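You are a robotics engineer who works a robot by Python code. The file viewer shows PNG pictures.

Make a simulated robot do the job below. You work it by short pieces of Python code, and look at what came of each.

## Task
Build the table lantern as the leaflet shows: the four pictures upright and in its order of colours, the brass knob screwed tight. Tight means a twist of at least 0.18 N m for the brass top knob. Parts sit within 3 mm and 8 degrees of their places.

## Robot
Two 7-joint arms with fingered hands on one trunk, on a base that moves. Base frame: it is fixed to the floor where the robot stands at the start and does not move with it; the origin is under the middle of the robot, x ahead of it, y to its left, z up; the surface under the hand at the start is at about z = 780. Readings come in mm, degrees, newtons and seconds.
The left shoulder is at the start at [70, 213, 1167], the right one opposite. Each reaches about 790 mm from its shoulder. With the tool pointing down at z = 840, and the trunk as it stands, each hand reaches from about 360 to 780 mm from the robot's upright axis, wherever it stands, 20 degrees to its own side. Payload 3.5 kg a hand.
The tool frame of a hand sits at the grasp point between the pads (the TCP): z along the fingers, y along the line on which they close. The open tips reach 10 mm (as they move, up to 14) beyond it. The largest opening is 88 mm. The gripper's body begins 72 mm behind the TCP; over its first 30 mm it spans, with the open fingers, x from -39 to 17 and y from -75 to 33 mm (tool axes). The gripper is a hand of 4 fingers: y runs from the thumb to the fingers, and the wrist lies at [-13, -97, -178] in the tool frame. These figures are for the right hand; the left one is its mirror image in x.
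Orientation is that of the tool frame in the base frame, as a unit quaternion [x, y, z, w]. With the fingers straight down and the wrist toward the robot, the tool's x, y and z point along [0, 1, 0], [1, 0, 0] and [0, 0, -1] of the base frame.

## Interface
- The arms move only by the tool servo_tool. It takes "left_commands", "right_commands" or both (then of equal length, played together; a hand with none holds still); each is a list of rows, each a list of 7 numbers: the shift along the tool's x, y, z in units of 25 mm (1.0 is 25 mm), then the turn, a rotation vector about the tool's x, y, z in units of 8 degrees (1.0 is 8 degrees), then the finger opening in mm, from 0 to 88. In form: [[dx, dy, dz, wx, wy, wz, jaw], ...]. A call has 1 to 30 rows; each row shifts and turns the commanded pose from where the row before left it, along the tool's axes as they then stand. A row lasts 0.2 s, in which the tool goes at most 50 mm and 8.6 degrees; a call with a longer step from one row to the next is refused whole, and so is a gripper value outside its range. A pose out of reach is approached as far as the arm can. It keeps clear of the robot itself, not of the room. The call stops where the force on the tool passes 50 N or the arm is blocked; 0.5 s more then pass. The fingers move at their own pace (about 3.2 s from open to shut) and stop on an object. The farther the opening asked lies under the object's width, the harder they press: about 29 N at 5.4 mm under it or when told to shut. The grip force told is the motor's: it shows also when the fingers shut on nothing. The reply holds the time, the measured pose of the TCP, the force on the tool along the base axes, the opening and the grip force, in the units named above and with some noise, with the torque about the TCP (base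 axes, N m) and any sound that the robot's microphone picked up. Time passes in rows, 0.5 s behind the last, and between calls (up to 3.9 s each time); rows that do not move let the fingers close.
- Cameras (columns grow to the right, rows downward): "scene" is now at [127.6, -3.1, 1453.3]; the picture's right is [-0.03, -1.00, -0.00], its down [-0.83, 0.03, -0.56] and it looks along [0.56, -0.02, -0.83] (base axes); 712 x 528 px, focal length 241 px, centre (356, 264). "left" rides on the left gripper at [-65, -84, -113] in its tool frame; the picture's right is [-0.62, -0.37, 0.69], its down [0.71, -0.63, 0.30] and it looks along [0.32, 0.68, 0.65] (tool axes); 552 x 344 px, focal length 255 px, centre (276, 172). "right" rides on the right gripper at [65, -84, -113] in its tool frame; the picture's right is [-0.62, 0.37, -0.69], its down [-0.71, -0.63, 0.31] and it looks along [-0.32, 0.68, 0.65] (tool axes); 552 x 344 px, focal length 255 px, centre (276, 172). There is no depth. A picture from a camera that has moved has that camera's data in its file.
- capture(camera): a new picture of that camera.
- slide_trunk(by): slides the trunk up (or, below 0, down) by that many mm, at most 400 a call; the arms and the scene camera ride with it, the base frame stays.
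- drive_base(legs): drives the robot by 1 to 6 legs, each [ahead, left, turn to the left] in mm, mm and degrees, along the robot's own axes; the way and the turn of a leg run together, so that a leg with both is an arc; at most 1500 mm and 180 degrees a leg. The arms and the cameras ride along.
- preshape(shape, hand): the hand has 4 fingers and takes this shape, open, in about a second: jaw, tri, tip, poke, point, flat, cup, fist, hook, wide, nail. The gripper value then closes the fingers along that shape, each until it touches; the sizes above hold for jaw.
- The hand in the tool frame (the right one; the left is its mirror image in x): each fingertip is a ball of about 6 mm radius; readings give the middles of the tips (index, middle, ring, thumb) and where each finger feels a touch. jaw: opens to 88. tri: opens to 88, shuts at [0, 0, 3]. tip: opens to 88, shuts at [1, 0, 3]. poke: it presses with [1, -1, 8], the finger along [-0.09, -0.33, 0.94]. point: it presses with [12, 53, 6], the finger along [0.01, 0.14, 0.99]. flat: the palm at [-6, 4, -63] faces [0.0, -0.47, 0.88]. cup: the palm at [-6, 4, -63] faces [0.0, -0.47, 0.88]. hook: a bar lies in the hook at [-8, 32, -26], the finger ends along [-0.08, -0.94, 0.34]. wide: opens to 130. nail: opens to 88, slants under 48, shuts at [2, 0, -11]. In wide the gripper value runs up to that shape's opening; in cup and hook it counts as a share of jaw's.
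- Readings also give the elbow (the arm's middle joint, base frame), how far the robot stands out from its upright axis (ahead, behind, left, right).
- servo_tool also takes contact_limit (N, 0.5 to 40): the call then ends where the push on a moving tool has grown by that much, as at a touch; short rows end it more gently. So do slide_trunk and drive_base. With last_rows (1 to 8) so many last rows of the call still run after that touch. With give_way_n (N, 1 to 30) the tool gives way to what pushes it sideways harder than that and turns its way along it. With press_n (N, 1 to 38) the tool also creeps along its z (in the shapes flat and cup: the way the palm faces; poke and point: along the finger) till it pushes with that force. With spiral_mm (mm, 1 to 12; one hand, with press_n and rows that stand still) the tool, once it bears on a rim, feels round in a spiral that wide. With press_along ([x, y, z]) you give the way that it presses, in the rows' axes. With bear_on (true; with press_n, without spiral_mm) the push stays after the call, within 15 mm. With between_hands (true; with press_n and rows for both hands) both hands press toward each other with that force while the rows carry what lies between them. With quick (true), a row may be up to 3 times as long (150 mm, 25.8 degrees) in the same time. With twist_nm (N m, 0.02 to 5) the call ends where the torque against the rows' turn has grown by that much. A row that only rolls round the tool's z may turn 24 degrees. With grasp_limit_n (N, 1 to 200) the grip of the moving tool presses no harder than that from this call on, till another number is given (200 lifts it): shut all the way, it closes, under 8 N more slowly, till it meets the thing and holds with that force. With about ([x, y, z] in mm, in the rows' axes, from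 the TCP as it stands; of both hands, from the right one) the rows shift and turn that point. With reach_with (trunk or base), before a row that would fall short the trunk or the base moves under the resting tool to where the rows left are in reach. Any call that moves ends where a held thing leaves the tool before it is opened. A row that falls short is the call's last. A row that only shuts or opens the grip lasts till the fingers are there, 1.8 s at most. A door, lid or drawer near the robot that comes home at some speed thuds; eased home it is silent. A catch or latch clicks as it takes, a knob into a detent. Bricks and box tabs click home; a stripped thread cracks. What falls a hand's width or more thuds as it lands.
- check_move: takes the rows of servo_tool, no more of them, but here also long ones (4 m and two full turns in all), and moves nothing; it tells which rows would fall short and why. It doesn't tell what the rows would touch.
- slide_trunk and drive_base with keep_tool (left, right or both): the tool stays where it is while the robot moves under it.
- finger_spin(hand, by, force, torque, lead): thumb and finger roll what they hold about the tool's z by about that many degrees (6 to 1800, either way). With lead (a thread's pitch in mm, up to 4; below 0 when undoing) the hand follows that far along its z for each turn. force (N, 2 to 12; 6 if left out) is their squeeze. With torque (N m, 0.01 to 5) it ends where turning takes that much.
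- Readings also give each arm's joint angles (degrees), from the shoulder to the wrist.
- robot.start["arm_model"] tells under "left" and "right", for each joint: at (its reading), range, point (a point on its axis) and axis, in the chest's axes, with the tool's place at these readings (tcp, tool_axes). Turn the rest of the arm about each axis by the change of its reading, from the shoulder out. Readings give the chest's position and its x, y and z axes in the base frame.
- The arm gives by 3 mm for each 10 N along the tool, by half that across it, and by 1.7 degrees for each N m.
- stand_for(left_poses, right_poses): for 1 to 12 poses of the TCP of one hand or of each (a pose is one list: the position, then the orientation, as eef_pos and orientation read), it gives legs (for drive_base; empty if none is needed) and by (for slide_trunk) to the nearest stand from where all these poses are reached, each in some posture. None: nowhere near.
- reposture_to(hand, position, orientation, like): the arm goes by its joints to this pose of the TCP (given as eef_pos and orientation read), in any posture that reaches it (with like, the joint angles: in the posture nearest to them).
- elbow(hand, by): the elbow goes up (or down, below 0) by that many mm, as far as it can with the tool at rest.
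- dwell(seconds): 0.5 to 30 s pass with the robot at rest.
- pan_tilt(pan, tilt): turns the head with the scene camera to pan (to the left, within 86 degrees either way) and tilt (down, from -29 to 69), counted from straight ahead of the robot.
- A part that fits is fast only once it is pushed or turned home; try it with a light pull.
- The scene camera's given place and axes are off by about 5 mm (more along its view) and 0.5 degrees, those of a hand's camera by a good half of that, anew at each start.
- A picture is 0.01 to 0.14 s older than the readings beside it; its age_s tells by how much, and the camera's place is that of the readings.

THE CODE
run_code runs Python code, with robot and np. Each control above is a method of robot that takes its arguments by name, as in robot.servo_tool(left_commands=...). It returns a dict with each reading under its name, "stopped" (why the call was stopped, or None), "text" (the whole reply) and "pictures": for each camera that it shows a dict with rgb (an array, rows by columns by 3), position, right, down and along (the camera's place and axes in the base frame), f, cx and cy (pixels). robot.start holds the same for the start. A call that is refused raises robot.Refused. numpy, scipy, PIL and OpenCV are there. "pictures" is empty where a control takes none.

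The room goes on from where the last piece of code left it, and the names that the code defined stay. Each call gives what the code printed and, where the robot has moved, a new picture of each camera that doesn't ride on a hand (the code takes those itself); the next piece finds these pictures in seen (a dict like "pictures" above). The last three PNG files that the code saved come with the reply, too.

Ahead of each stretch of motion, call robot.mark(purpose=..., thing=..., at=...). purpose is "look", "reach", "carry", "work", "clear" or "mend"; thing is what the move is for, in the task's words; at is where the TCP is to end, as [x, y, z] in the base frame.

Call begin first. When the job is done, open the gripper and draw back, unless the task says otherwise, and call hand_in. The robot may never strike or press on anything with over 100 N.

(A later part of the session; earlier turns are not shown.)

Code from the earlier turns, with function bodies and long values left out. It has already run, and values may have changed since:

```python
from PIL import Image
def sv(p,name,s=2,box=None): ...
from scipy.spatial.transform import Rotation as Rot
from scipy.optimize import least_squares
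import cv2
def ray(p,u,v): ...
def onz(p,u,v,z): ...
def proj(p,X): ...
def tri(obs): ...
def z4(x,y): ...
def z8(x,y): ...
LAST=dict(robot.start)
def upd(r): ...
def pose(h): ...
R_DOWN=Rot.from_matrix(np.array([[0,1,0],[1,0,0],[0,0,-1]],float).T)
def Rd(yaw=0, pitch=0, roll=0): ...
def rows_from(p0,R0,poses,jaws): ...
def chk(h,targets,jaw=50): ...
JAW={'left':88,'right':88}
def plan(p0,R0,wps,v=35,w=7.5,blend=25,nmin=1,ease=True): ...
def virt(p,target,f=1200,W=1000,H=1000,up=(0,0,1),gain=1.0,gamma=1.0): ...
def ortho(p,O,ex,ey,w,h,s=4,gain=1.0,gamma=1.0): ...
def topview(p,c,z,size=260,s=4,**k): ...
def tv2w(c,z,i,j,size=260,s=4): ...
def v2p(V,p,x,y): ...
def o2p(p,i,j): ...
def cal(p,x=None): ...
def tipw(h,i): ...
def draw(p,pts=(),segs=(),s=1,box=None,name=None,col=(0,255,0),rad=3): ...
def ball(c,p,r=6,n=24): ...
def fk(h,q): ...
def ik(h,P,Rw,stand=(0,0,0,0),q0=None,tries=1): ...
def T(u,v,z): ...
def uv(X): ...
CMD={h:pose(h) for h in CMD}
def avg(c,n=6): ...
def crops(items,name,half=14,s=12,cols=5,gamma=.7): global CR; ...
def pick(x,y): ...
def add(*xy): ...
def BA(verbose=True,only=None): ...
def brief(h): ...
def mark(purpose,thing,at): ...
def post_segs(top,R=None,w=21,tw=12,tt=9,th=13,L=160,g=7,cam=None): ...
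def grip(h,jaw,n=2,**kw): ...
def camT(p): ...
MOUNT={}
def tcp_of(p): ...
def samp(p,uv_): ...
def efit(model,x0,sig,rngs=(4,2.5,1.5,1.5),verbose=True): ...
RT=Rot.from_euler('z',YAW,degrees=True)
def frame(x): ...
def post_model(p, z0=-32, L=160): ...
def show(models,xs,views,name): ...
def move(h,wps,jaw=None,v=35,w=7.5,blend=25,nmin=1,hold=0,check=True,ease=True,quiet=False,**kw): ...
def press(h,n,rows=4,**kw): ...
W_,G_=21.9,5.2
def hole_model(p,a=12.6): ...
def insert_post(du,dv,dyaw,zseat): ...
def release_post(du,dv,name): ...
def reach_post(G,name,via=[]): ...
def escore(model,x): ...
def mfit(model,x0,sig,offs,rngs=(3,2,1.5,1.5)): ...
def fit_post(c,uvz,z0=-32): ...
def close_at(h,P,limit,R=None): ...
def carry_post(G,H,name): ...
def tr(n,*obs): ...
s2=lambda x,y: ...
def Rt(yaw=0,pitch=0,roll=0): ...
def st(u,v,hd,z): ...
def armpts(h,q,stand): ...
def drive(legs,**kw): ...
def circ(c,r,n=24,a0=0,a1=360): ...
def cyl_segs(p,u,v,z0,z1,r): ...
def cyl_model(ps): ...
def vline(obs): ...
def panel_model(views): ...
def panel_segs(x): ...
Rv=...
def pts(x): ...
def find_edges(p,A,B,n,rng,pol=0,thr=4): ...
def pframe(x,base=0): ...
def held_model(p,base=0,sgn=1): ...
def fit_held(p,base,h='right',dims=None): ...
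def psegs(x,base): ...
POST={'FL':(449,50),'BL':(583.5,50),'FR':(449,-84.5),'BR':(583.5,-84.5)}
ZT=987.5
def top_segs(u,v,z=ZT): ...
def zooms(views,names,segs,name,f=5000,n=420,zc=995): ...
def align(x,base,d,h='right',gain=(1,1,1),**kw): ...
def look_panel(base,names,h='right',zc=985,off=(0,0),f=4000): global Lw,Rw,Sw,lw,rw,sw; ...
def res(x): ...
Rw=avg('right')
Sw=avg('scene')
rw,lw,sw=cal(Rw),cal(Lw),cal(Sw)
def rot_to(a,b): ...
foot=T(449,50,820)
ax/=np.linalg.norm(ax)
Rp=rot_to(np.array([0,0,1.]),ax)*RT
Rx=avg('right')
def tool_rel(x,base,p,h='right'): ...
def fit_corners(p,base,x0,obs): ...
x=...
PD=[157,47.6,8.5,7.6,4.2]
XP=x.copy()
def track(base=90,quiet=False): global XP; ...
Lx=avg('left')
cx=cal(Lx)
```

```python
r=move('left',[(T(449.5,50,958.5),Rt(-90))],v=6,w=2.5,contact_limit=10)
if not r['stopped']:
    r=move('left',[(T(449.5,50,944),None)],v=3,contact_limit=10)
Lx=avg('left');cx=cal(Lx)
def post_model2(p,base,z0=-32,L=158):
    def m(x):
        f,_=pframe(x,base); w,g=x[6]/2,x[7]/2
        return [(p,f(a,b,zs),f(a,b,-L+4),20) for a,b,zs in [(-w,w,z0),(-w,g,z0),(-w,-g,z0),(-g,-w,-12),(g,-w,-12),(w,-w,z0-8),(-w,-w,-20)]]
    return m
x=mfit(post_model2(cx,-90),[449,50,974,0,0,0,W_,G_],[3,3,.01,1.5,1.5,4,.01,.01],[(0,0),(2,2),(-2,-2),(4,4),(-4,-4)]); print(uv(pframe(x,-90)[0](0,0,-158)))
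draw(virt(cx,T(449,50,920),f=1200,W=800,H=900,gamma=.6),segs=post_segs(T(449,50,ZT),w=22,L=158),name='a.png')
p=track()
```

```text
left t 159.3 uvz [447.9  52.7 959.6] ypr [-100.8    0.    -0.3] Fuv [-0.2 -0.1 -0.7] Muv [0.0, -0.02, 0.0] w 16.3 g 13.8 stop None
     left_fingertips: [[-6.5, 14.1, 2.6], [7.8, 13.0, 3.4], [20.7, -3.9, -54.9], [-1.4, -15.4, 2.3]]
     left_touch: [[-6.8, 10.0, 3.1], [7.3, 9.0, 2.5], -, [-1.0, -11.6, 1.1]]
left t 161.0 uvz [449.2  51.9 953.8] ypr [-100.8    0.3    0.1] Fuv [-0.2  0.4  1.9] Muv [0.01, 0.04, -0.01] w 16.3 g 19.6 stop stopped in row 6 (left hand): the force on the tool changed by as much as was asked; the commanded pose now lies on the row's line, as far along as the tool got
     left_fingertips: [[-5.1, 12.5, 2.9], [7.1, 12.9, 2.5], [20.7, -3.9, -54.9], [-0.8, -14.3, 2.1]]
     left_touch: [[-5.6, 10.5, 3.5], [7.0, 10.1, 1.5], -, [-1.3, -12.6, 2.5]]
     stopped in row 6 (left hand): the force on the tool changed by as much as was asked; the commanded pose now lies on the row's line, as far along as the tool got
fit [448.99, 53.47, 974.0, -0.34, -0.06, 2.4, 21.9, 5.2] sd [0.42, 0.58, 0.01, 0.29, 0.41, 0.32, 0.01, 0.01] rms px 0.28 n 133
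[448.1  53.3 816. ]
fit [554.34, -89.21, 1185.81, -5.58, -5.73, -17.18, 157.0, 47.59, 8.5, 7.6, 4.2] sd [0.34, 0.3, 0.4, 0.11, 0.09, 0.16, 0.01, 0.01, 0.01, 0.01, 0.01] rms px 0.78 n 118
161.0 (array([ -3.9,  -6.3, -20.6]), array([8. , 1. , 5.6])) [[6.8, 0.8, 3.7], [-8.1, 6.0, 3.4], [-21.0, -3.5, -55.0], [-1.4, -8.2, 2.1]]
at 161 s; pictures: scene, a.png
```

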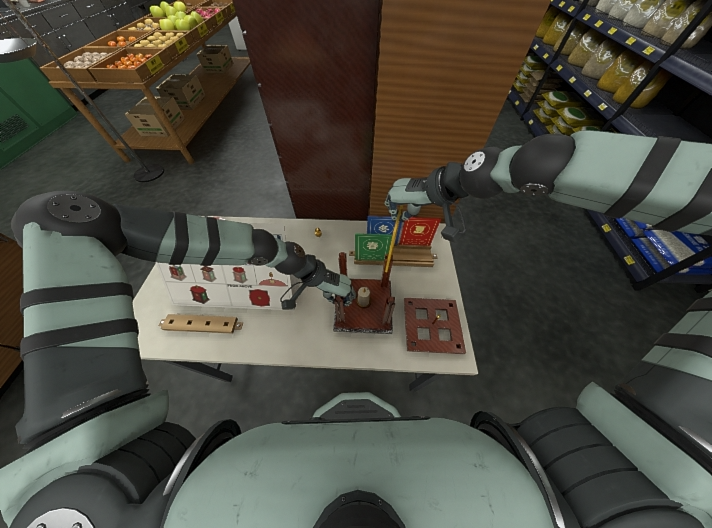

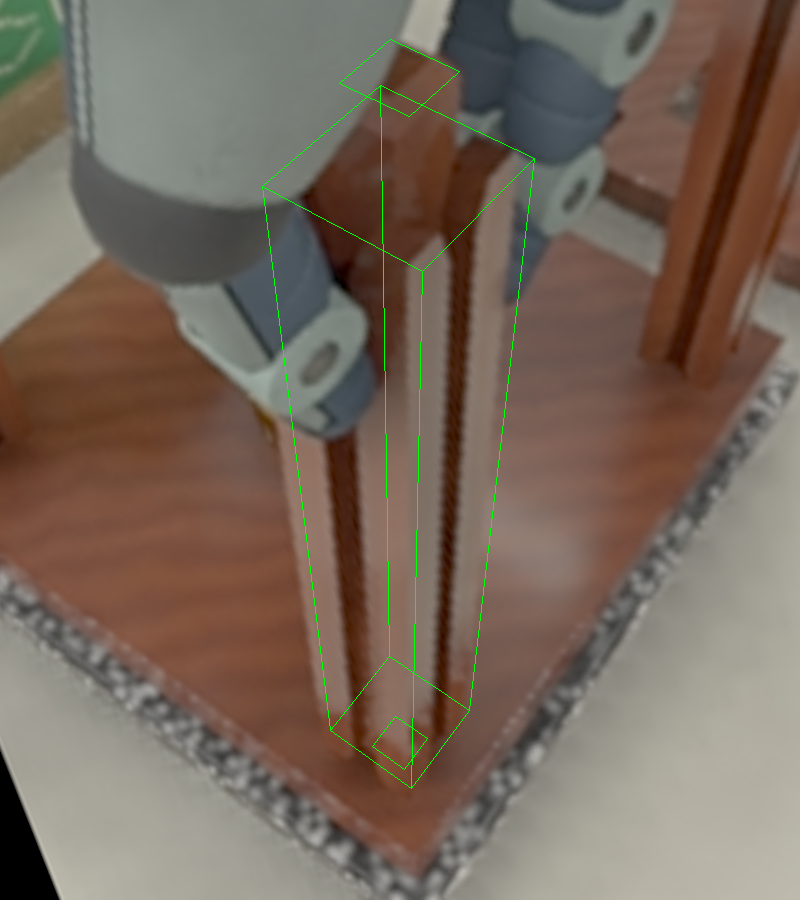

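```python
def track(base=90,h='right'):
    global XP
    p=avg(h,3); c=cal(p); m=held_model(c,base); x0=np.array([*XP[:6],*PD])
    best=None
    for g in (-12,-6,0,6,12):
        for b in (-4,0,4):
            xs=x0.copy(); xs[5]+=g; xs[4]+=b
            try: x=efit(m,xs,[3,3,2,5,5,5,.01,.01,.01,.01,.01],rngs=(9,6,3,1.5),verbose=False)
            except Exception: continue
            sc=escore(m,x)
            if best is None or sc>best[0]: best=(sc,x)
    XP=mfit(m,best[1],[4,4,3,5,5,5,.01,.01,.01,.01,.01],[(0,0,0,a,b,0) for a in(-1,0,1) for b in (-1,0,1)],rngs=(3,2,1.2)); print(LAST['t'],tool_rel(XP,base,p),LAST[h+'_fingertips'],LAST[h+'_gripper_force']); return p
r=upd(robot.servo_tool(right_commands=[[0,0,0,0,0,0,0]],grasp_limit_n=9)); p=track()
mark('clear','near left corner post',T(440,250,1085))
grip('left',44,1); p=track()
P0=CMD['left'][0]
r=move('left',[(np.array([P0[0],P0[1],1030]),None),(T(440,250,1085),Rt(-64))],v=30,blend=22); p=track()
Lw=avg('left');lw=cal(Lw)
draw(virt(lw,T(516,0,900),f=1500,W=900,H=900,gamma=.7),segs=sum([top_segs(*POST[k]) for k in POST],[]),name='a.png')
draw(cal(p),segs=psegs(XP,90),s=2,name='b.png')
```

```text
fit [552.72, -86.49, 1180.26, -2.33, -8.59, -24.94, 157.0, 47.6, 8.5, 7.6, 4.2] sd [0.22, 0.21, 0.25, 0.08, 0.07, 0.12, 0.01, 0.01, 0.01, 0.01, 0.01] rms px 0.69 n 136
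162.3 (array([ -1.8,  -6.7, -16.1]), array([11.3, -0.2, -2.6])) [[6.1, 1.3, 3.8], [-7.7, 2.7, 3.1], [-21.0, -3.5, -55.0], [2.3, -10.8, 2.6]] 9.3
left t 164.2 uvz [447.   51.6 955.7] ypr [-100.8    0.3    0.1] Fuv [0.  0.4 0.6] Muv [-0.01, -0.0, 0.01] w 44.0 g 0.0 stop None
     left_mean force: [-0.15, -0.25, 0.67]
     left_fingertips: [[-6.7, 27.8, 3.6], [8.1, 28.4, 3.0], [21.2, -5.9, -46.5], [0.5, -29.3, 3.2]]
fit [551.97, -85.96, 1181.54, 0.53, -4.84, -16.72, 157.0, 47.59, 8.5, 7.6, 4.2] sd [0.22, 0.2, 0.26, 0.09, 0.07, 0.09, 0.01, 0.01, 0.01, 0.01, 0.01] rms px 0.47 n 141
164.2 (array([ -1. ,  -6.6, -17.7]), array([13.9,  3.1,  5.9])) [[7.3, 1.2, 3.3], [-7.3, 4.5, 2.8], [-21.0, -3.5, -55.0], [1.9, -10.6, 2.7]] 8.8
left t 167.7 uvz [ 440.7  253.3 1085.5] ypr [-75.1   0.1  -0. ] Fuv [-0.8  0.7 -0.8] Muv [0.03, 0.02, -0.01] w 44.0 g 0.0 stop None
     left_fingertips: [[-6.7, 27.8, 3.6], [8.1, 28.4, 3.0], [21.2, -5.9, -46.5], [0.5, -29.3, 3.2]]
fit [552.76, -84.18, 1184.22, 0.52, -2.95, -14.91, 157.0, 47.59, 8.5, 7.6, 4.2] sd [0.24, 0.22, 0.29, 0.1, 0.07, 0.09, 0.01, 0.01, 0.01, 0.01, 0.01] rms px 0.6 n 141
167.7 (array([ -1.4,  -5.4, -17.9]), array([13.7,  4.6,  7.8])) [[7.2, 2.3, 3.5], [-7.3, 4.5, 2.8], [-21.0, -3.5, -55.0], [0.1, -10.4, 2.2]] 9.1
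at 168 s; pictures: scene, a.png, b.png
```

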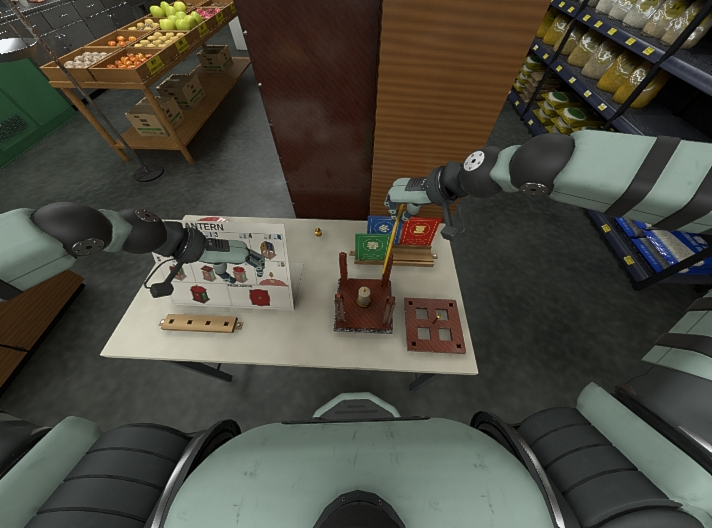

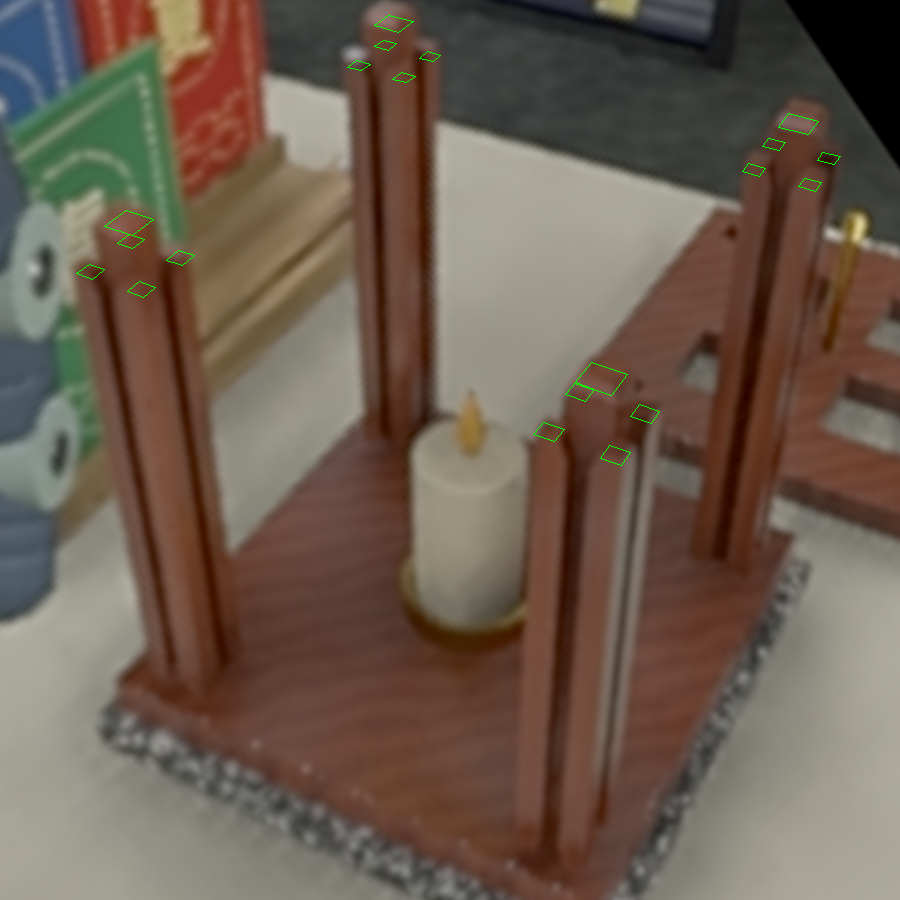

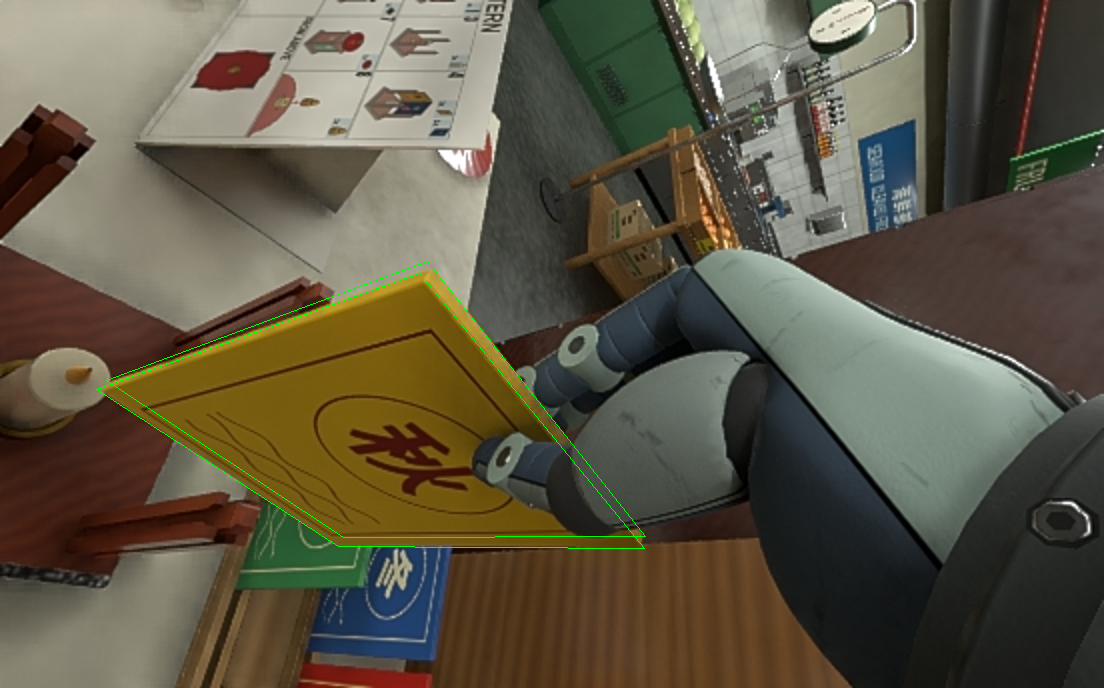

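```python
ims=[robot.capture(camera='right')['pictures']['right'] for i in range(6)]
print([p['age_s'] for p in ims],[round(float(np.abs(p['rgb'].astype(float)-ims[0]['rgb']).mean()),2) for p in ims])
for i in range(4):
    r=upd(robot.dwell(seconds=0.5)); p=track()
```

```text
[0.042, 0.042, 0.042, 0.042, 0.042, 0.042] [0.0, 2.13, 3.58, 2.78, 3.54, 5.97]
fit [555.53, -83.75, 1183.05, 0.83, -2.67, -14.2, 157.0, 47.6, 8.5, 7.6, 4.2] sd [0.22, 0.19, 0.26, 0.07, 0.06, 0.08, 0.01, 0.01, 0.01, 0.01, 0.01] rms px 0.27 n 139
168.2 (array([ -3.3,  -4.1, -16.1]), array([14. ,  4.9,  8.6])) [[7.2, 2.3, 3.5], [-6.7, 5.3, 3.2], [-21.0, -3.5, -55.0], [-0.3, -9.5, 3.5]] 9.0
fit [552.66, -84.81, 1184.61, 0.53, -3.13, -14.16, 157.0, 47.59, 8.5, 7.6, 4.2] sd [0.24, 0.22, 0.29, 0.1, 0.07, 0.09, 0.01, 0.01, 0.01, 0.01, 0.01] rms px 0.56 n 140
168.7 (array([ -1.4,  -5.9, -18.3]), array([13.8,  4.4,  8.6])) [[7.2, 2.3, 3.5], [-6.7, 5.3, 3.2], [-21.0, -3.5, -55.0], [-0.3, -9.5, 3.5]] 8.9
fit [552.66, -84.8, 1184.6, 0.53, -3.13, -14.16, 157.0, 47.59, 8.5, 7.6, 4.2] sd [0.24, 0.23, 0.29, 0.1, 0.07, 0.09, 0.01, 0.01, 0.01, 0.01, 0.01] rms px 0.56 n 140
169.2 (array([ -1.4,  -5.8, -18.3]), array([13.8,  4.3,  8.6])) [[7.2, 2.3, 3.5], [-6.7, 5.3, 3.2], [-21.0, -3.5, -55.0], [-0.3, -9.5, 3.5]] 8.7
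fit [552.67, -84.8, 1184.6, 0.53, -3.13, -14.16, 157.0, 47.59, 8.5, 7.6, 4.2] sd [0.25, 0.23, 0.29, 0.1, 0.07, 0.09, 0.01, 0.01, 0.01, 0.01, 0.01] rms px 0.57 n 140
169.7 (array([ -1.4,  -5.8, -18.3]), array([13.8,  4.4,  8.6])) [[7.2, 2.3, 3.5], [-6.7, 5.3, 3.2], [-21.0, -3.5, -55.0], [-0.3, -9.5, 3.5]] 8.7
at 170 s; pictures: scene
```

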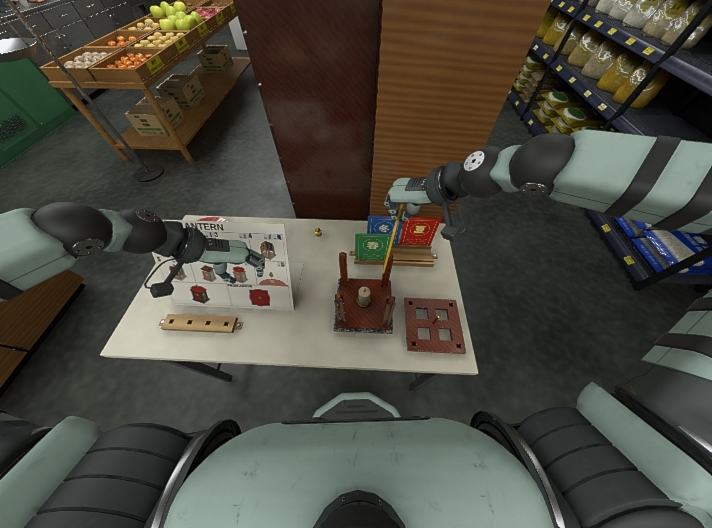

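```python
def held_model(p,base=0,sgn=1):
    def m(x):
        f0,R=pframe(x,base); f=lambda a,b,c:f0(a,sgn*b,c); H,bx,bt,bb,t=x[6:11]; t=t/2; w=60
        c=R.inv().apply(p['position']-f0(0,0,0)); tl=t if sgn*c[1]>w else -t
        return [(p,f(tl,w,-4),f(tl,w,-H+4),20),(p,f(-t,-w,-4),f(-t,-w,-H+4),20),(p,f(-t,w-4,-H),f(-t,4-w,-H),20),(p,f(t,w-2,0),f(t,0,0),14),(p,f(t,-50,0),f(t,-58,0),3),
                (p,f(-t,bx,-12),f(-t,bx,-H+14),-20),(p,f(-t,-bx,-12),f(-t,-bx,-H+14),-20),(p,f(-t,bx-3,-bt),f(-t,8,-bt),-12),(p,f(-t,bx-4,-H+bb),f(-t,4-bx,-H+bb),-14)]
    return m
def escore(model,x):
    tot=0
    for p,A,B,n in model(x):
        e=find_edges(p,A,B,n,1.25); a,b=proj(p,A),proj(p,B); t=(b-a)/np.linalg.norm(b-a)
        tot+=np.exp(-(((e-a)@np.array([-t[1],t[0]]))/0.7)**2).sum()
    return tot
REL=(np.array([-3.3,-4.1,-16.1]),np.array([14,4.9,8.6]))
def hand_from_cam(p,h):
    Q=Rot.from_matrix(camT(p))*MOUNT[h][1].inv(); return p['position']-Q.apply([63.5,-84,-113.8] if h=='right' else [-65.5,-83.2,-113.5]),Q
def fit_held(praw,base,h='right',wide=False):
    global REL
    P0,Q=hand_from_cam(praw,h); R=Q*R_DOWN.inv()*Rot.from_rotvec(np.radians(REL[1]))
    x0=[*uv(P0+Q.apply(REL[0])),*np.degrees(((RT*Rot.from_euler('z',base,degrees=True)).inv()*R).as_rotvec()),*PD]
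    m=held_model(cal(praw),base,1 if h=='right' else -1); k=2 if wide else 1
    x=mfit(m,x0,[4,4,3,5,5,5,.01,.01,.01,.01,.01],[(0,)]+[(0,0,0,a*k,b*k,g*k) for a in(-1,1) for b in (-1.2,0,1.2) for g in(-2,2)],rngs=(6,4,2,1.2))
    REL=tool_rel(x,base,praw,h); f,_=pframe(x,base)
    print('in hand',REL,'score',round(escore(m,x)),'\nbottom corners',uv(f(0,60,-x[6])),uv(f(0,-60,-x[6])))
    return x
def hand_for(bottom,base,extra=(0,0,0)):
    R=RT*Rot.from_euler('z',base,degrees=True)*Rot.from_rotvec(np.radians(extra))
    Q=R*Rot.from_rotvec(np.radians(REL[1])).inv()*R_DOWN
    return np.array(bottom)+R.apply([0,0,PD[0]])-Q.apply(REL[0]),Q
def zooms(views,names,segs,name,f=4000,zc=995):
    global ZV
    ZV=[[virt(p,T(*POST[k],zc),f=f*np.linalg.norm(p['position']-T(*POST[k],zc))/500,W=560,H=560,gamma=.6) for k in names] for p in views]
    Image.fromarray(np.hstack([np.vstack([np.array(draw(v_,segs=segs)) for v_ in col]) for col in ZV])).save(name)
def look_panel(base,names,h='right',zc=985,f=4500,wide=False):
    global Rw,Lw,Sw,rw,lw,sw
    Rw=avg('right');Lw=avg('left');Sw=avg('scene'); rw,lw,sw=cal(Rw),cal(Lw),cal(Sw)
    x=fit_held(Rw if h=='right' else Lw,base,h,wide)
    zooms([rw,lw,sw],names,psegs(x,base)+sum([top_segs(*POST[k]) for k in names],[]),'a.png',f=f,zc=zc)
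    return x
mark('carry','yellow picture',T(516,50,958))
P1,Q1=hand_for(T(516.3,50,996),90)
r=move('right',[(P1+[0,0,22],Q1),(P1,None)],v=18,w=3,blend=15,hold=3)
xh=look_panel(90,['FL','BL'])
```

```text
right t 173.3 uvz [ 517.6   58.  1138.7] ypr [ 71.2   6.1 -13.5] Fuv [-0.1 -0.  -0.3] Muv [-0.0, 0.02, -0.01] w 0.0 g 8.4 stop None
     right_mean force: [-0.28, -0.11, -0.64]
     right_fingertips: [[8.1, 0.6, 3.1], [-6.7, 5.3, 3.2], [-21.0, -3.5, -55.0], [-0.4, -9.6, 1.6]]
     right_touch: [[6.7, -2.1, 3.0], [-7.9, 1.0, 3.5], -, [1.6, -5.3, 3.3]]
fit [515.52, 50.75, 1152.92, 1.12, -0.86, 1.99, 157.0, 47.6, 8.5, 7.6, 4.2] sd [0.2, 0.24, 0.31, 0.08, 0.07, 0.09, 0.01, 0.01, 0.01, 0.01, 0.01] rms px 0.26 n 136
in hand (array([ -3.5,  -4.2, -15.7]), array([15. ,  4. , 10.5])) score 126 
bottom corners [452.5  50.9 997.1] [572.4  55.1 994.8]
at 173 s; pictures: scene, a.png
```

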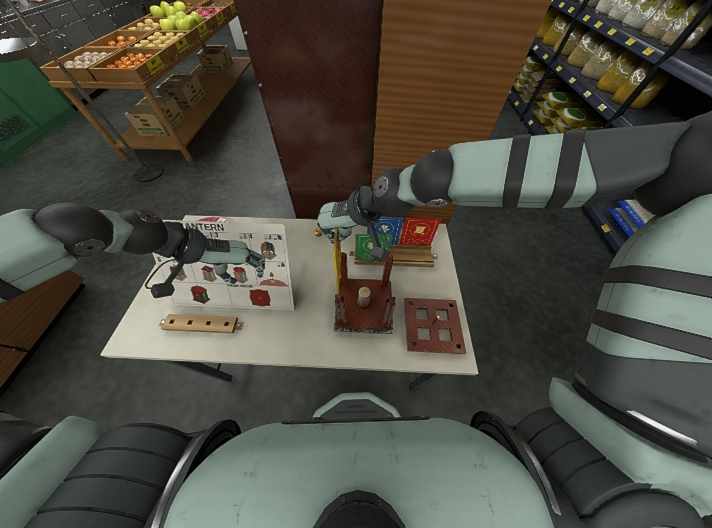

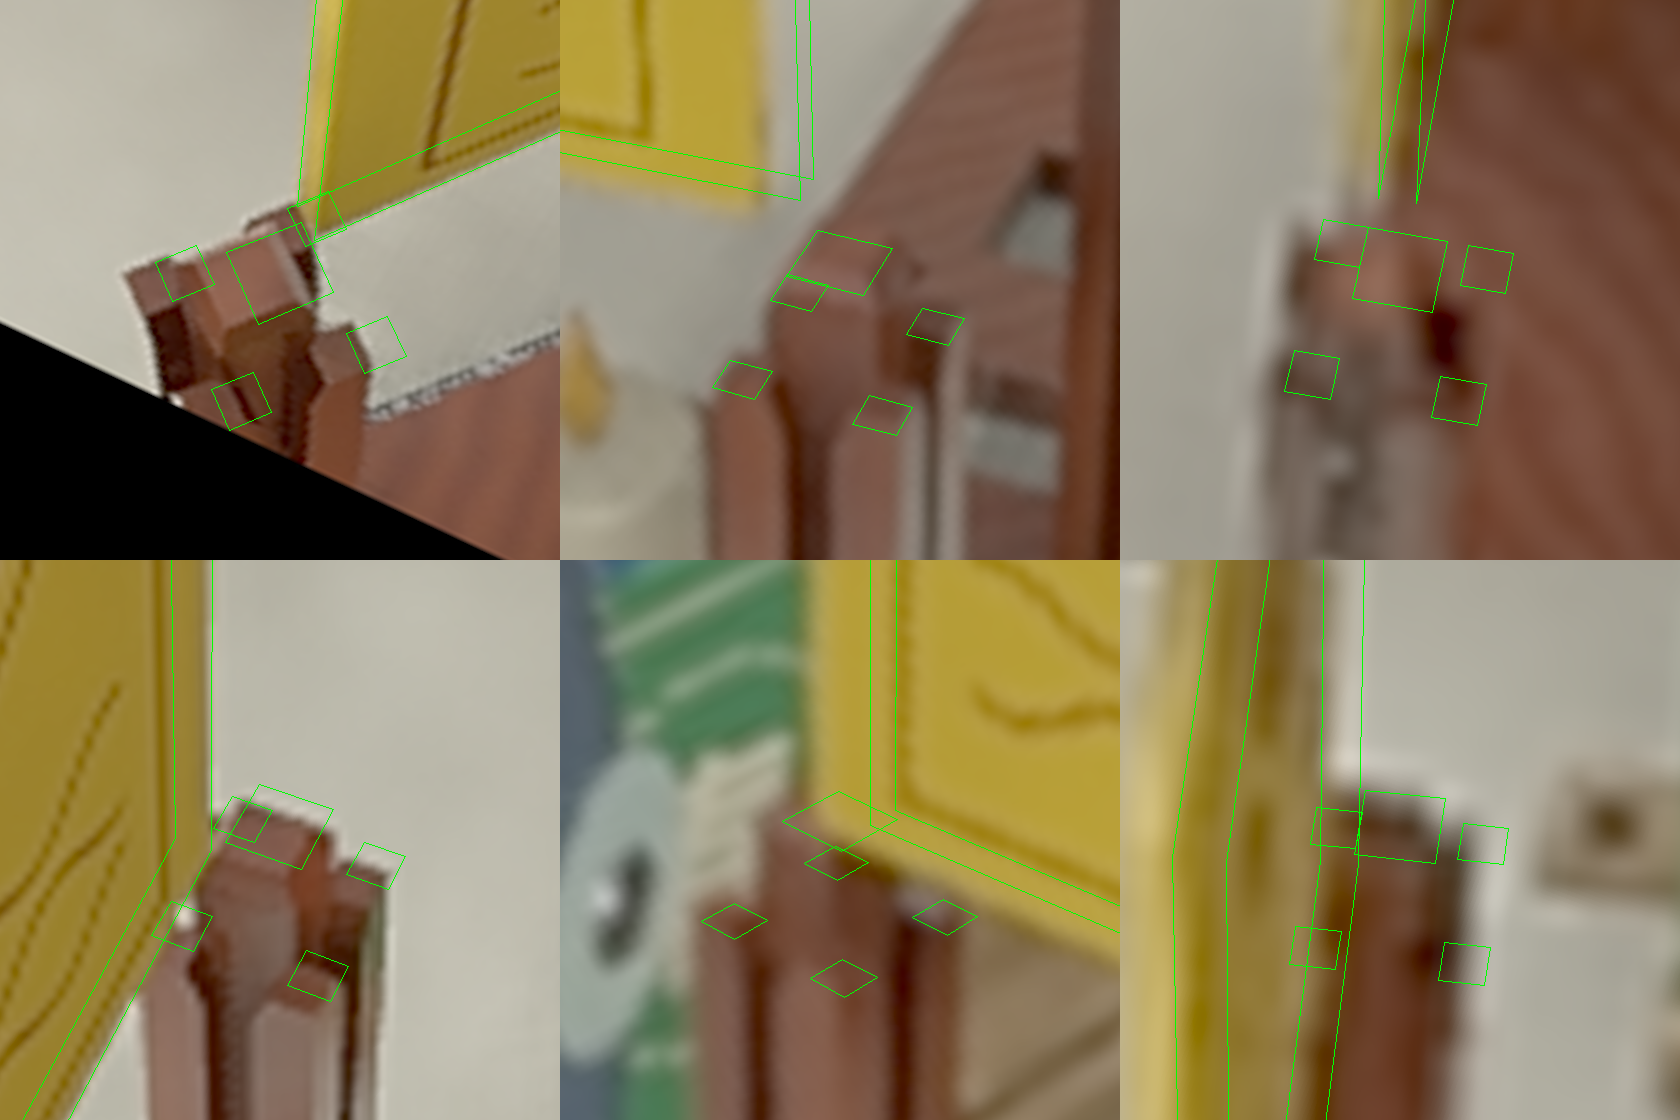

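```python
def corner_rel(row,name,base,picks,zprior=None):
    """picks: list of (col, post offset (dx,dy) from model, corner pixel (x,y) in mosaic, face sign along panel normal, use_y, sigma px)"""
    n=(RT*Rot.from_euler('z',base,degrees=True)).apply([1,0,0]); top=T(*POST[name],ZT)
    def res(d):
        o=[]
        for col,off,c,s,uy,sg in picks:
            e=(proj(ZV[col][row],top+T(*d)+n*s*2.1)+off-np.array(c)+[560*col,560*row])/sg
            o+=[e[0]*(uy!='y'),e[1]*(uy!='x')]
        if zprior is not None: o.append((d[2]-zprior)/3)
        return o
    s=least_squares(res,[0,0,5]); print(name,'corner - tenon top (u,v,z)',s.x,np.round(s.fun,1)); return s.x
a=corner_rel(0,'FL',90,[(0,(-32,7),(315,240),-1,'xy',4),(1,(-4,-6),(757,210),1,'xy',6),(2,(-24,0),(1362,195),0,'x',8)])
b=corner_rel(1,'BL',90,[(0,(-14,12),(210,852),-1,'xy',4),(1,(-6,-10),(810,828),1,'xy',6),(2,(-24,0),(1325,860),-1,'x',8)])
```

```text
FL corner - tenon top (u,v,z) [7.6 1.6 6.6] [-0.2 -0.7  0.3  0.4  1.6 -0. ]
BL corner - tenon top (u,v,z) [-5.5  6.4  2.8] [-0.1 -1.4  1.3  1.5  0.7 -0. ]
at 173 s; pictures: none, as the robot has not moved
```

```python
def align(x,base,d,h='right',rot=None,**kw):
    f,R=pframe(x,base); Rb=RT*Rot.from_euler('z',base,degrees=True)
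    dR=Rb*Rot.from_rotvec(-np.radians(x[3:6] if rot is None else rot))*Rb.inv()
    P0,Q=CMD[h]; lever=Q.apply(REL[0])+R.apply([0,0,-x[6]])
    return move(h,[(P0+lever+T(*d)-dR.apply(lever),dR*Q)],**kw)
r=align(xh,90,(-0.8,-4.0,-2),rot=(1.2,-0.7,2.2),v=2,w=.8,hold=2)
xh=look_panel(90,['FL','BL'])
```

```text
right t 174.8 uvz [ 512.1   54.9 1136.5] ypr [ 69.3   5.2 -14.7] Fuv [-0.1  0.1 -0.3] Muv [-0.01, -0.02, 0.02] w 0.0 g 9.0 stop None
     right_mean force: [0.11, -0.42, -0.33]
     right_fingertips: [[7.1, 0.7, 2.7], [-7.8, 4.5, 3.4], [-21.0, -3.5, -55.0], [-0.4, -9.6, 1.6]]
     right_touch: [[6.9, -2.6, 3.1], [-8.9, 0.4, 2.3], -, [0.7, -5.9, 2.1]]
fit [510.15, 48.06, 1153.64, -2.56, -1.04, -1.63, 157.0, 47.6, 8.5, 7.6, 4.2] sd [0.2, 0.21, 0.28, 0.07, 0.06, 0.09, 0.01, 0.01, 0.01, 0.01, 0.01] rms px 0.29 n 138
in hand (array([ -3.2,  -4.9, -16.2]), array([12.7,  2.8,  8.8])) score 127 
bottom corners [457.3  52.5 994.2] [577.1  49.1 999.5]
at 175 s; pictures: scene, a.png
```

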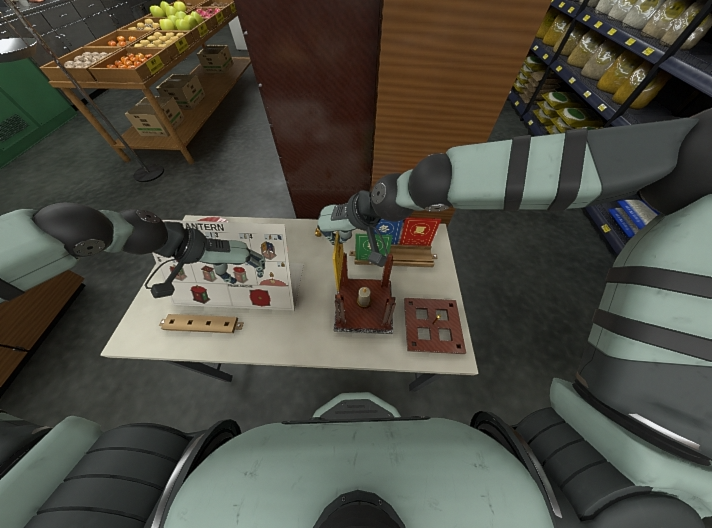

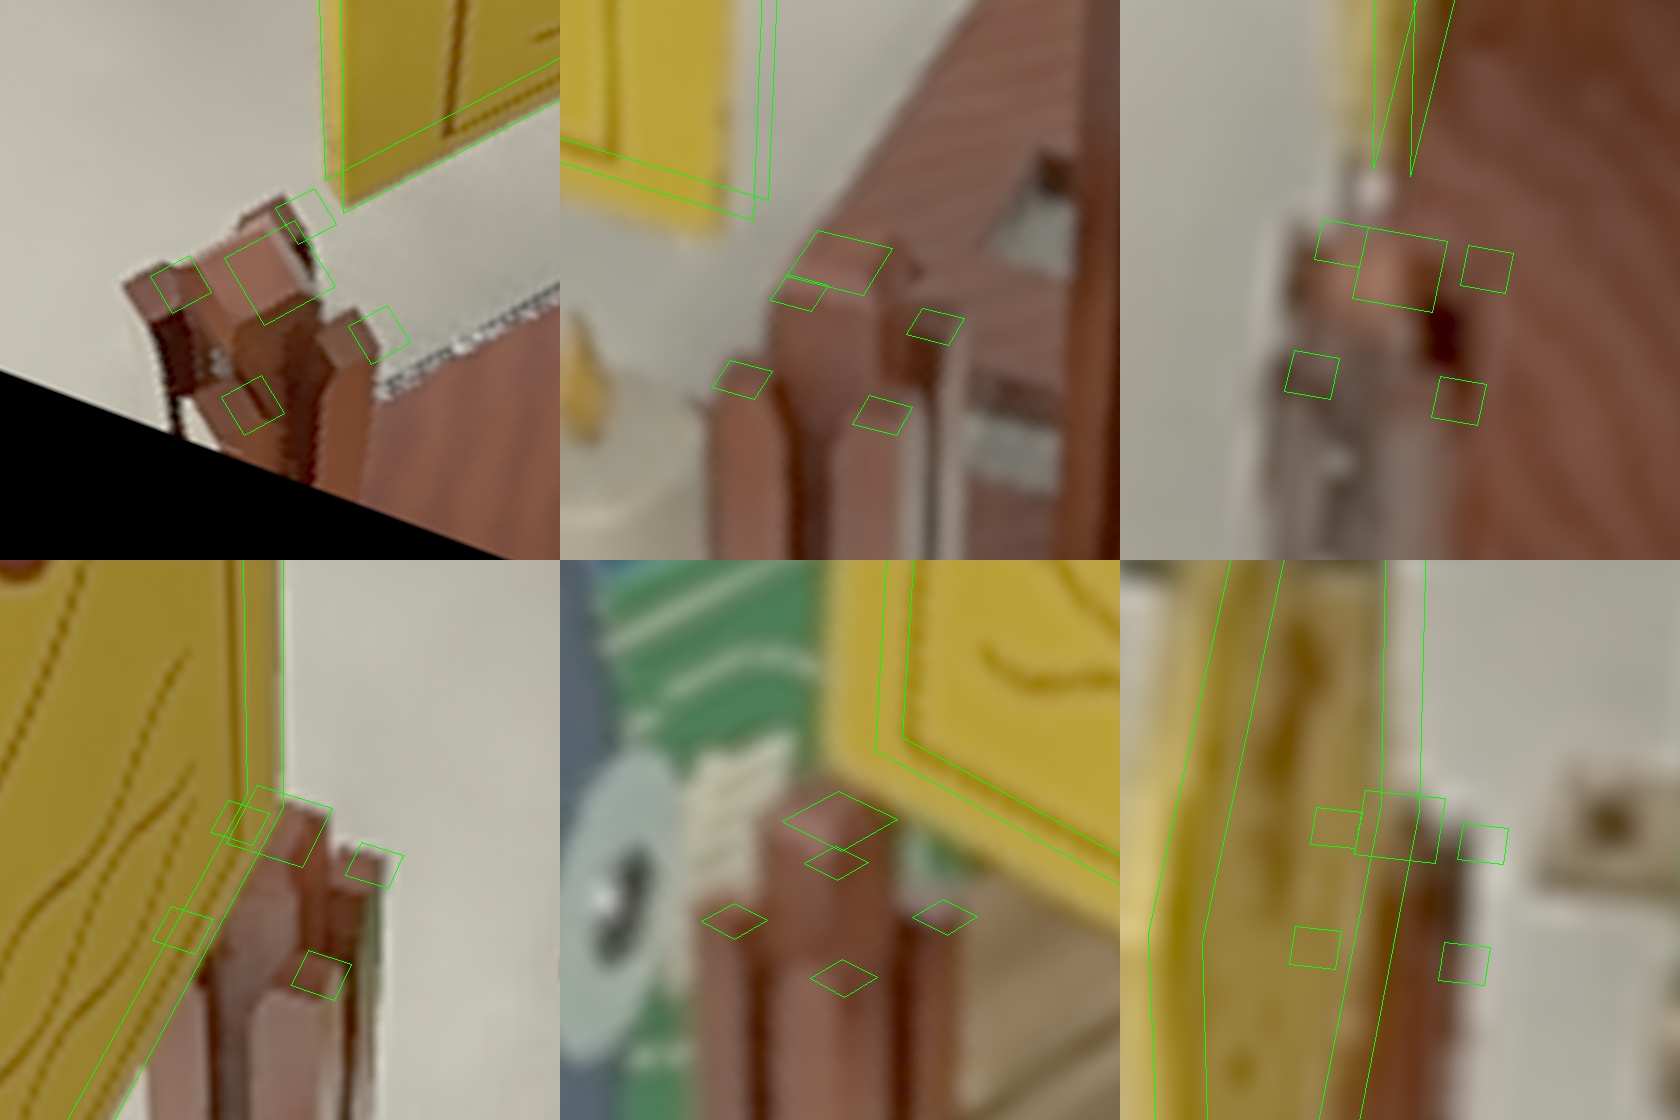

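```python
def still(h='right',n=2,jaw=None,base=90,**kw):
    r=upd(robot.servo_tool(**{h+'_commands':[[0,0,0,0,0,0,JAW[h] if jaw is None else jaw]]*n},**kw))
    import io,contextlib
    p=avg(h,2)
    with contextlib.redirect_stdout(io.StringIO()): x=fit_held(p,base,h)
    f,_=pframe(x,base)
    print(LAST['t'],REL,uv(f(0,60,-157)),uv(f(0,-60,-157)),LAST[h+'_gripper_force'],LAST[h+'_fingertips']); return x
for i in range(4): xh=still()
```

```text
175.3 (array([ -3.2,  -5. , -16.4]), array([12.7,  2.9,  9. ])) [457.2  51.9 994.4] [577.1  48.8 999.7] 9.1 [[7.1, 0.7, 2.7], [-7.8, 4.5, 3.4], [-21.0, -3.5, -55.0], [-0.4, -9.6, 1.6]]
175.8 (array([ -3.2,  -5. , -16.4]), array([12.6,  3.1,  9. ])) [457.3  51.4 994.3] [577.2  48.2 999.8] 9.3 [[7.1, 0.7, 2.7], [-7.8, 4.5, 3.4], [-21.0, -3.5, -55.0], [-0.4, -9.6, 1.6]]
176.3 (array([ -3.2,  -4.8, -16.2]), array([12.6,  3.2,  8.8])) [457.5  51.4 994.2] [577.3  47.7 999.7] 9.3 [[7.1, 0.7, 2.7], [-7.8, 4.5, 3.4], [-21.0, -3.5, -55.0], [-0.4, -9.6, 1.6]]
176.8 (array([ -3.2,  -4.9, -16.3]), array([12.6,  3.3,  8.8])) [457.5  51.4 994.2] [577.3  47.6 999.8] 8.2 [[7.1, 0.7, 2.7], [-7.8, 4.5, 3.4], [-21.0, -3.5, -55.0], [-0.4, -9.6, 1.6]]
at 177 s; pictures: scene
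```

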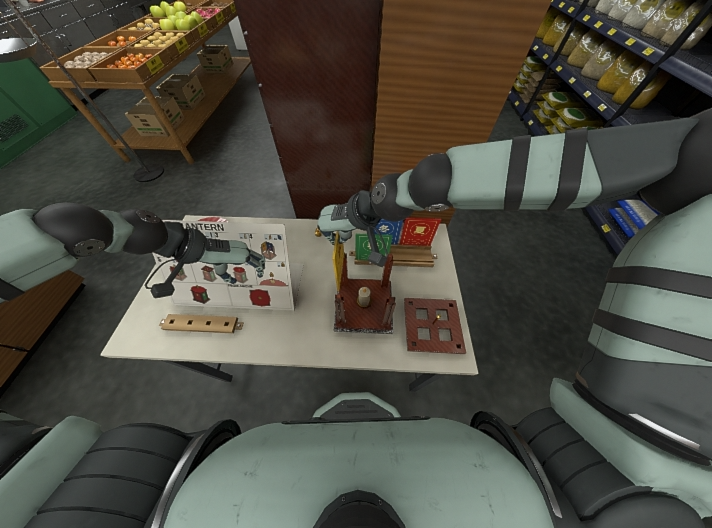

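```python
r=align(xh,90,(-5.9,-0.4,-2.5),rot=(-2.4,-0.5,-1.5),v=3,w=1,hold=1)
xh=look_panel(90,['FL','BL'])
```

```text
right t 178.2 uvz [ 512.5   54.8 1134.3] ypr [ 70.5   4.7 -12.7] Fuv [ 0.3 -0.  -0.2] Muv [0.03, 0.03, 0.02] w 0.0 g 8.8 stop None
     right_fingertips: [[7.1, 0.7, 2.7], [-7.8, 4.3, 2.9], [-21.0, -3.5, -55.0], [-0.4, -9.6, 1.6]]
     right_touch: [[7.2, -1.4, 3.0], [-8.7, 1.2, 3.4], -, [1.2, -5.7, 2.5]]
fit [511.31, 49.24, 1149.33, 0.5, 0.42, 0.68, 157.0, 47.6, 8.5, 7.6, 4.2] sd [0.18, 0.22, 0.3, 0.07, 0.06, 0.09, 0.01, 0.01, 0.01, 0.01, 0.01] rms px 0.3 n 137
in hand (array([ -3.4,  -4.3, -15.9]), array([13.6,  4. ,  9.8])) score 129 
bottom corners [450.   47.4 992.9] [569.9  48.8 991.8]
at 178 s; pictures: scene, a.png
```

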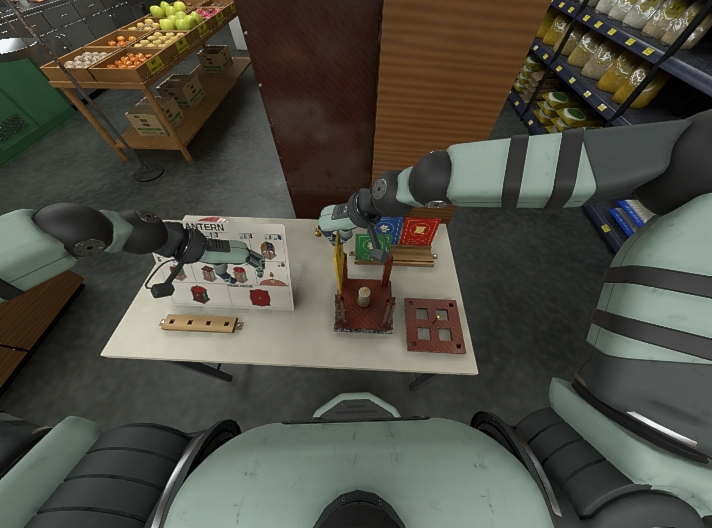

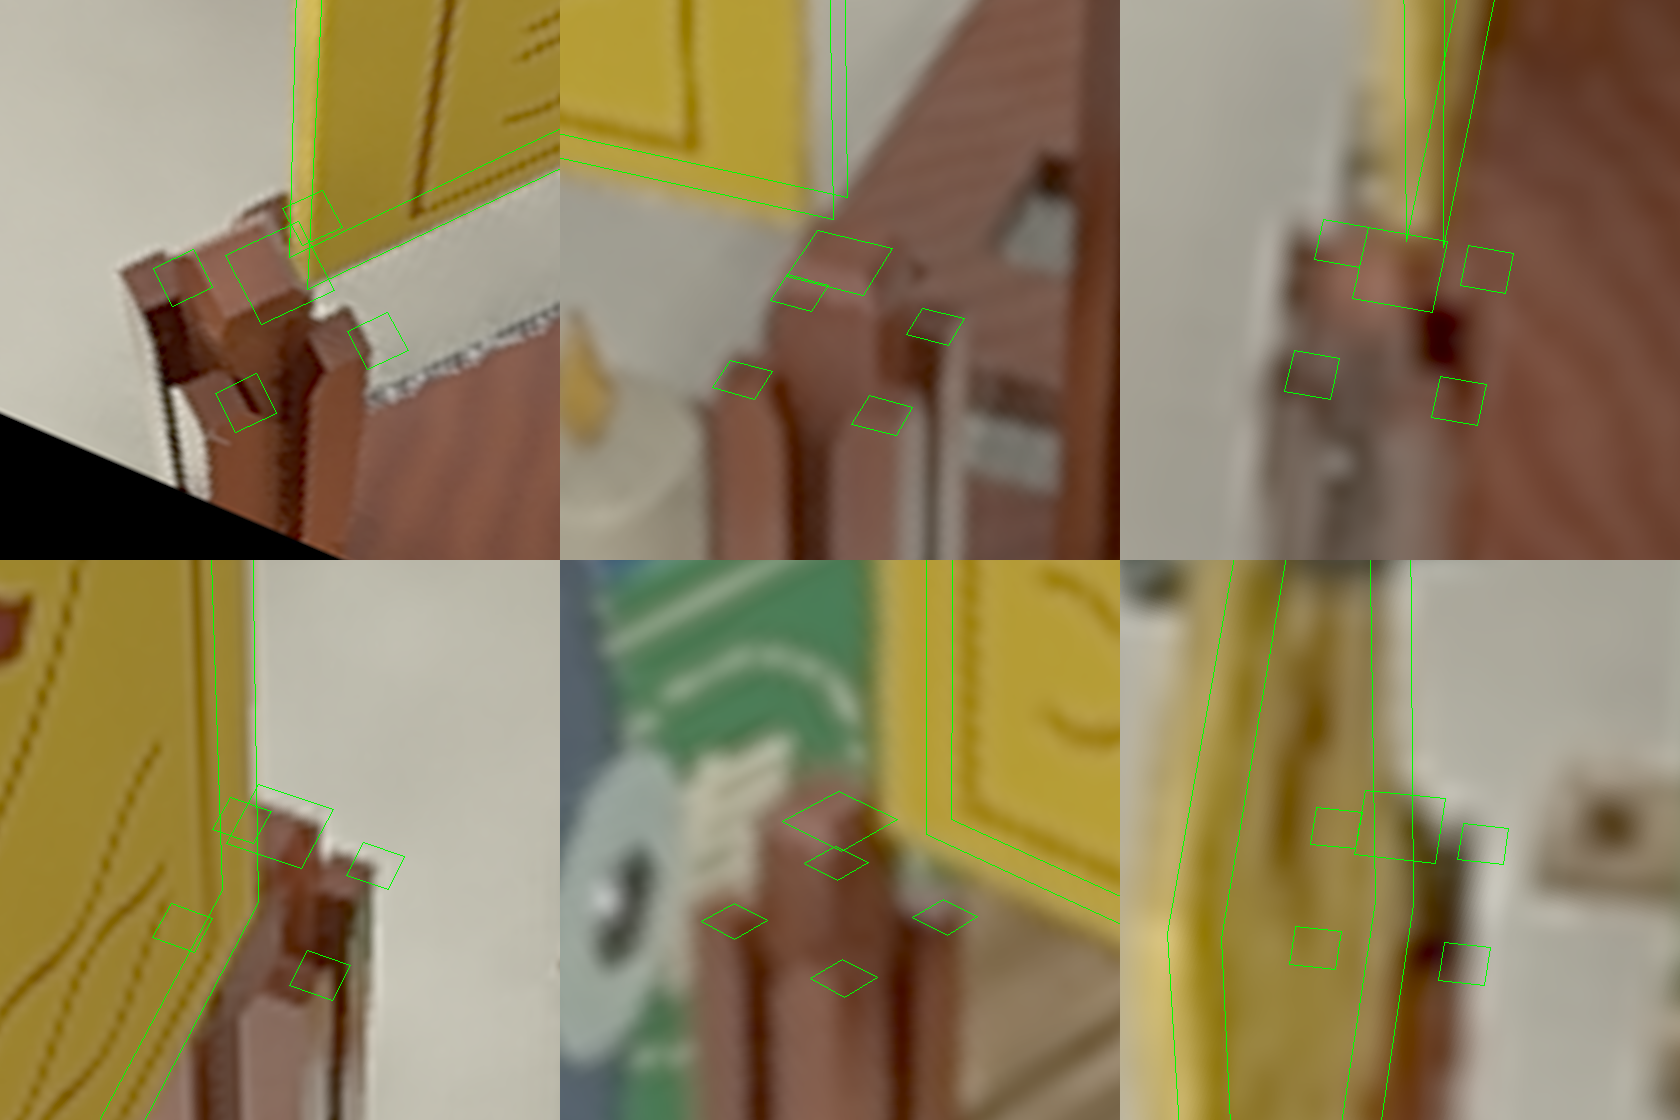

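```python
a=corner_rel(0,'FL',90,[(0,(-36,2),(308,290),-1,'xy',4),(1,(-4,-6),(806,229),1,'xy',6),(2,(-24,0),(1395,235),0,'x',8)])
b=corner_rel(1,'BL',90,[(0,(-26,12),(256,903),-1,'xy',4),(1,(-6,-10),(880,838),1,'xy',6),(2,(-24,0),(1385,900),-1,'x',8)])
m=(a+b)/2
r=align(xh,90,(-m[0],-m[1],-1),rot=(0,0,.5),v=3,quiet=True)
r=move('right',[(CMD['right'][0]-[0,0,6],None)],v=2,contact_limit=1.5)
xh=look_panel(90,['FL','BL'])
```

```text
FL corner - tenon top (u,v,z) [ 4.8 -2.9  1.9] [-1.1 -0.1 -1.3  0.   1.9 -0. ]
BL corner - tenon top (u,v,z) [-7.9 -1.2 -0.2] [-0.6 -0.5  0.2  0.5  1.4 -0. ]
right t 180.1 uvz [ 513.5   57.2 1127.5] ypr [ 70.1   4.5 -12.6] Fuv [-0.2 -0.7  0.1] Muv [0.01, 0.0, -0.04] w 0.0 g 9.4 stop None
     right_fingertips: [[7.1, 0.7, 2.7], [-7.8, 4.3, 2.9], [-21.0, -3.5, -55.0], [-0.4, -9.6, 1.6]]
     right_touch: [[7.2, -1.7, 2.9], [-9.1, 1.2, 3.0], -, [0.8, -6.0, 2.0]]
fit [513.12, 50.7, 1142.92, 0.55, 0.41, 0.13, 157.0, 47.6, 8.5, 7.6, 4.2] sd [0.19, 0.22, 0.29, 0.07, 0.06, 0.09, 0.01, 0.01, 0.01, 0.01, 0.01] rms px 0.31 n 137
in hand (array([ -3.4,  -4.4, -16. ]), array([13.7,  3.8,  9.7])) score 126 
bottom corners [451.6  49.4 986.5] [571.6  49.7 985.4]
at 180 s; pictures: scene, a.png
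```

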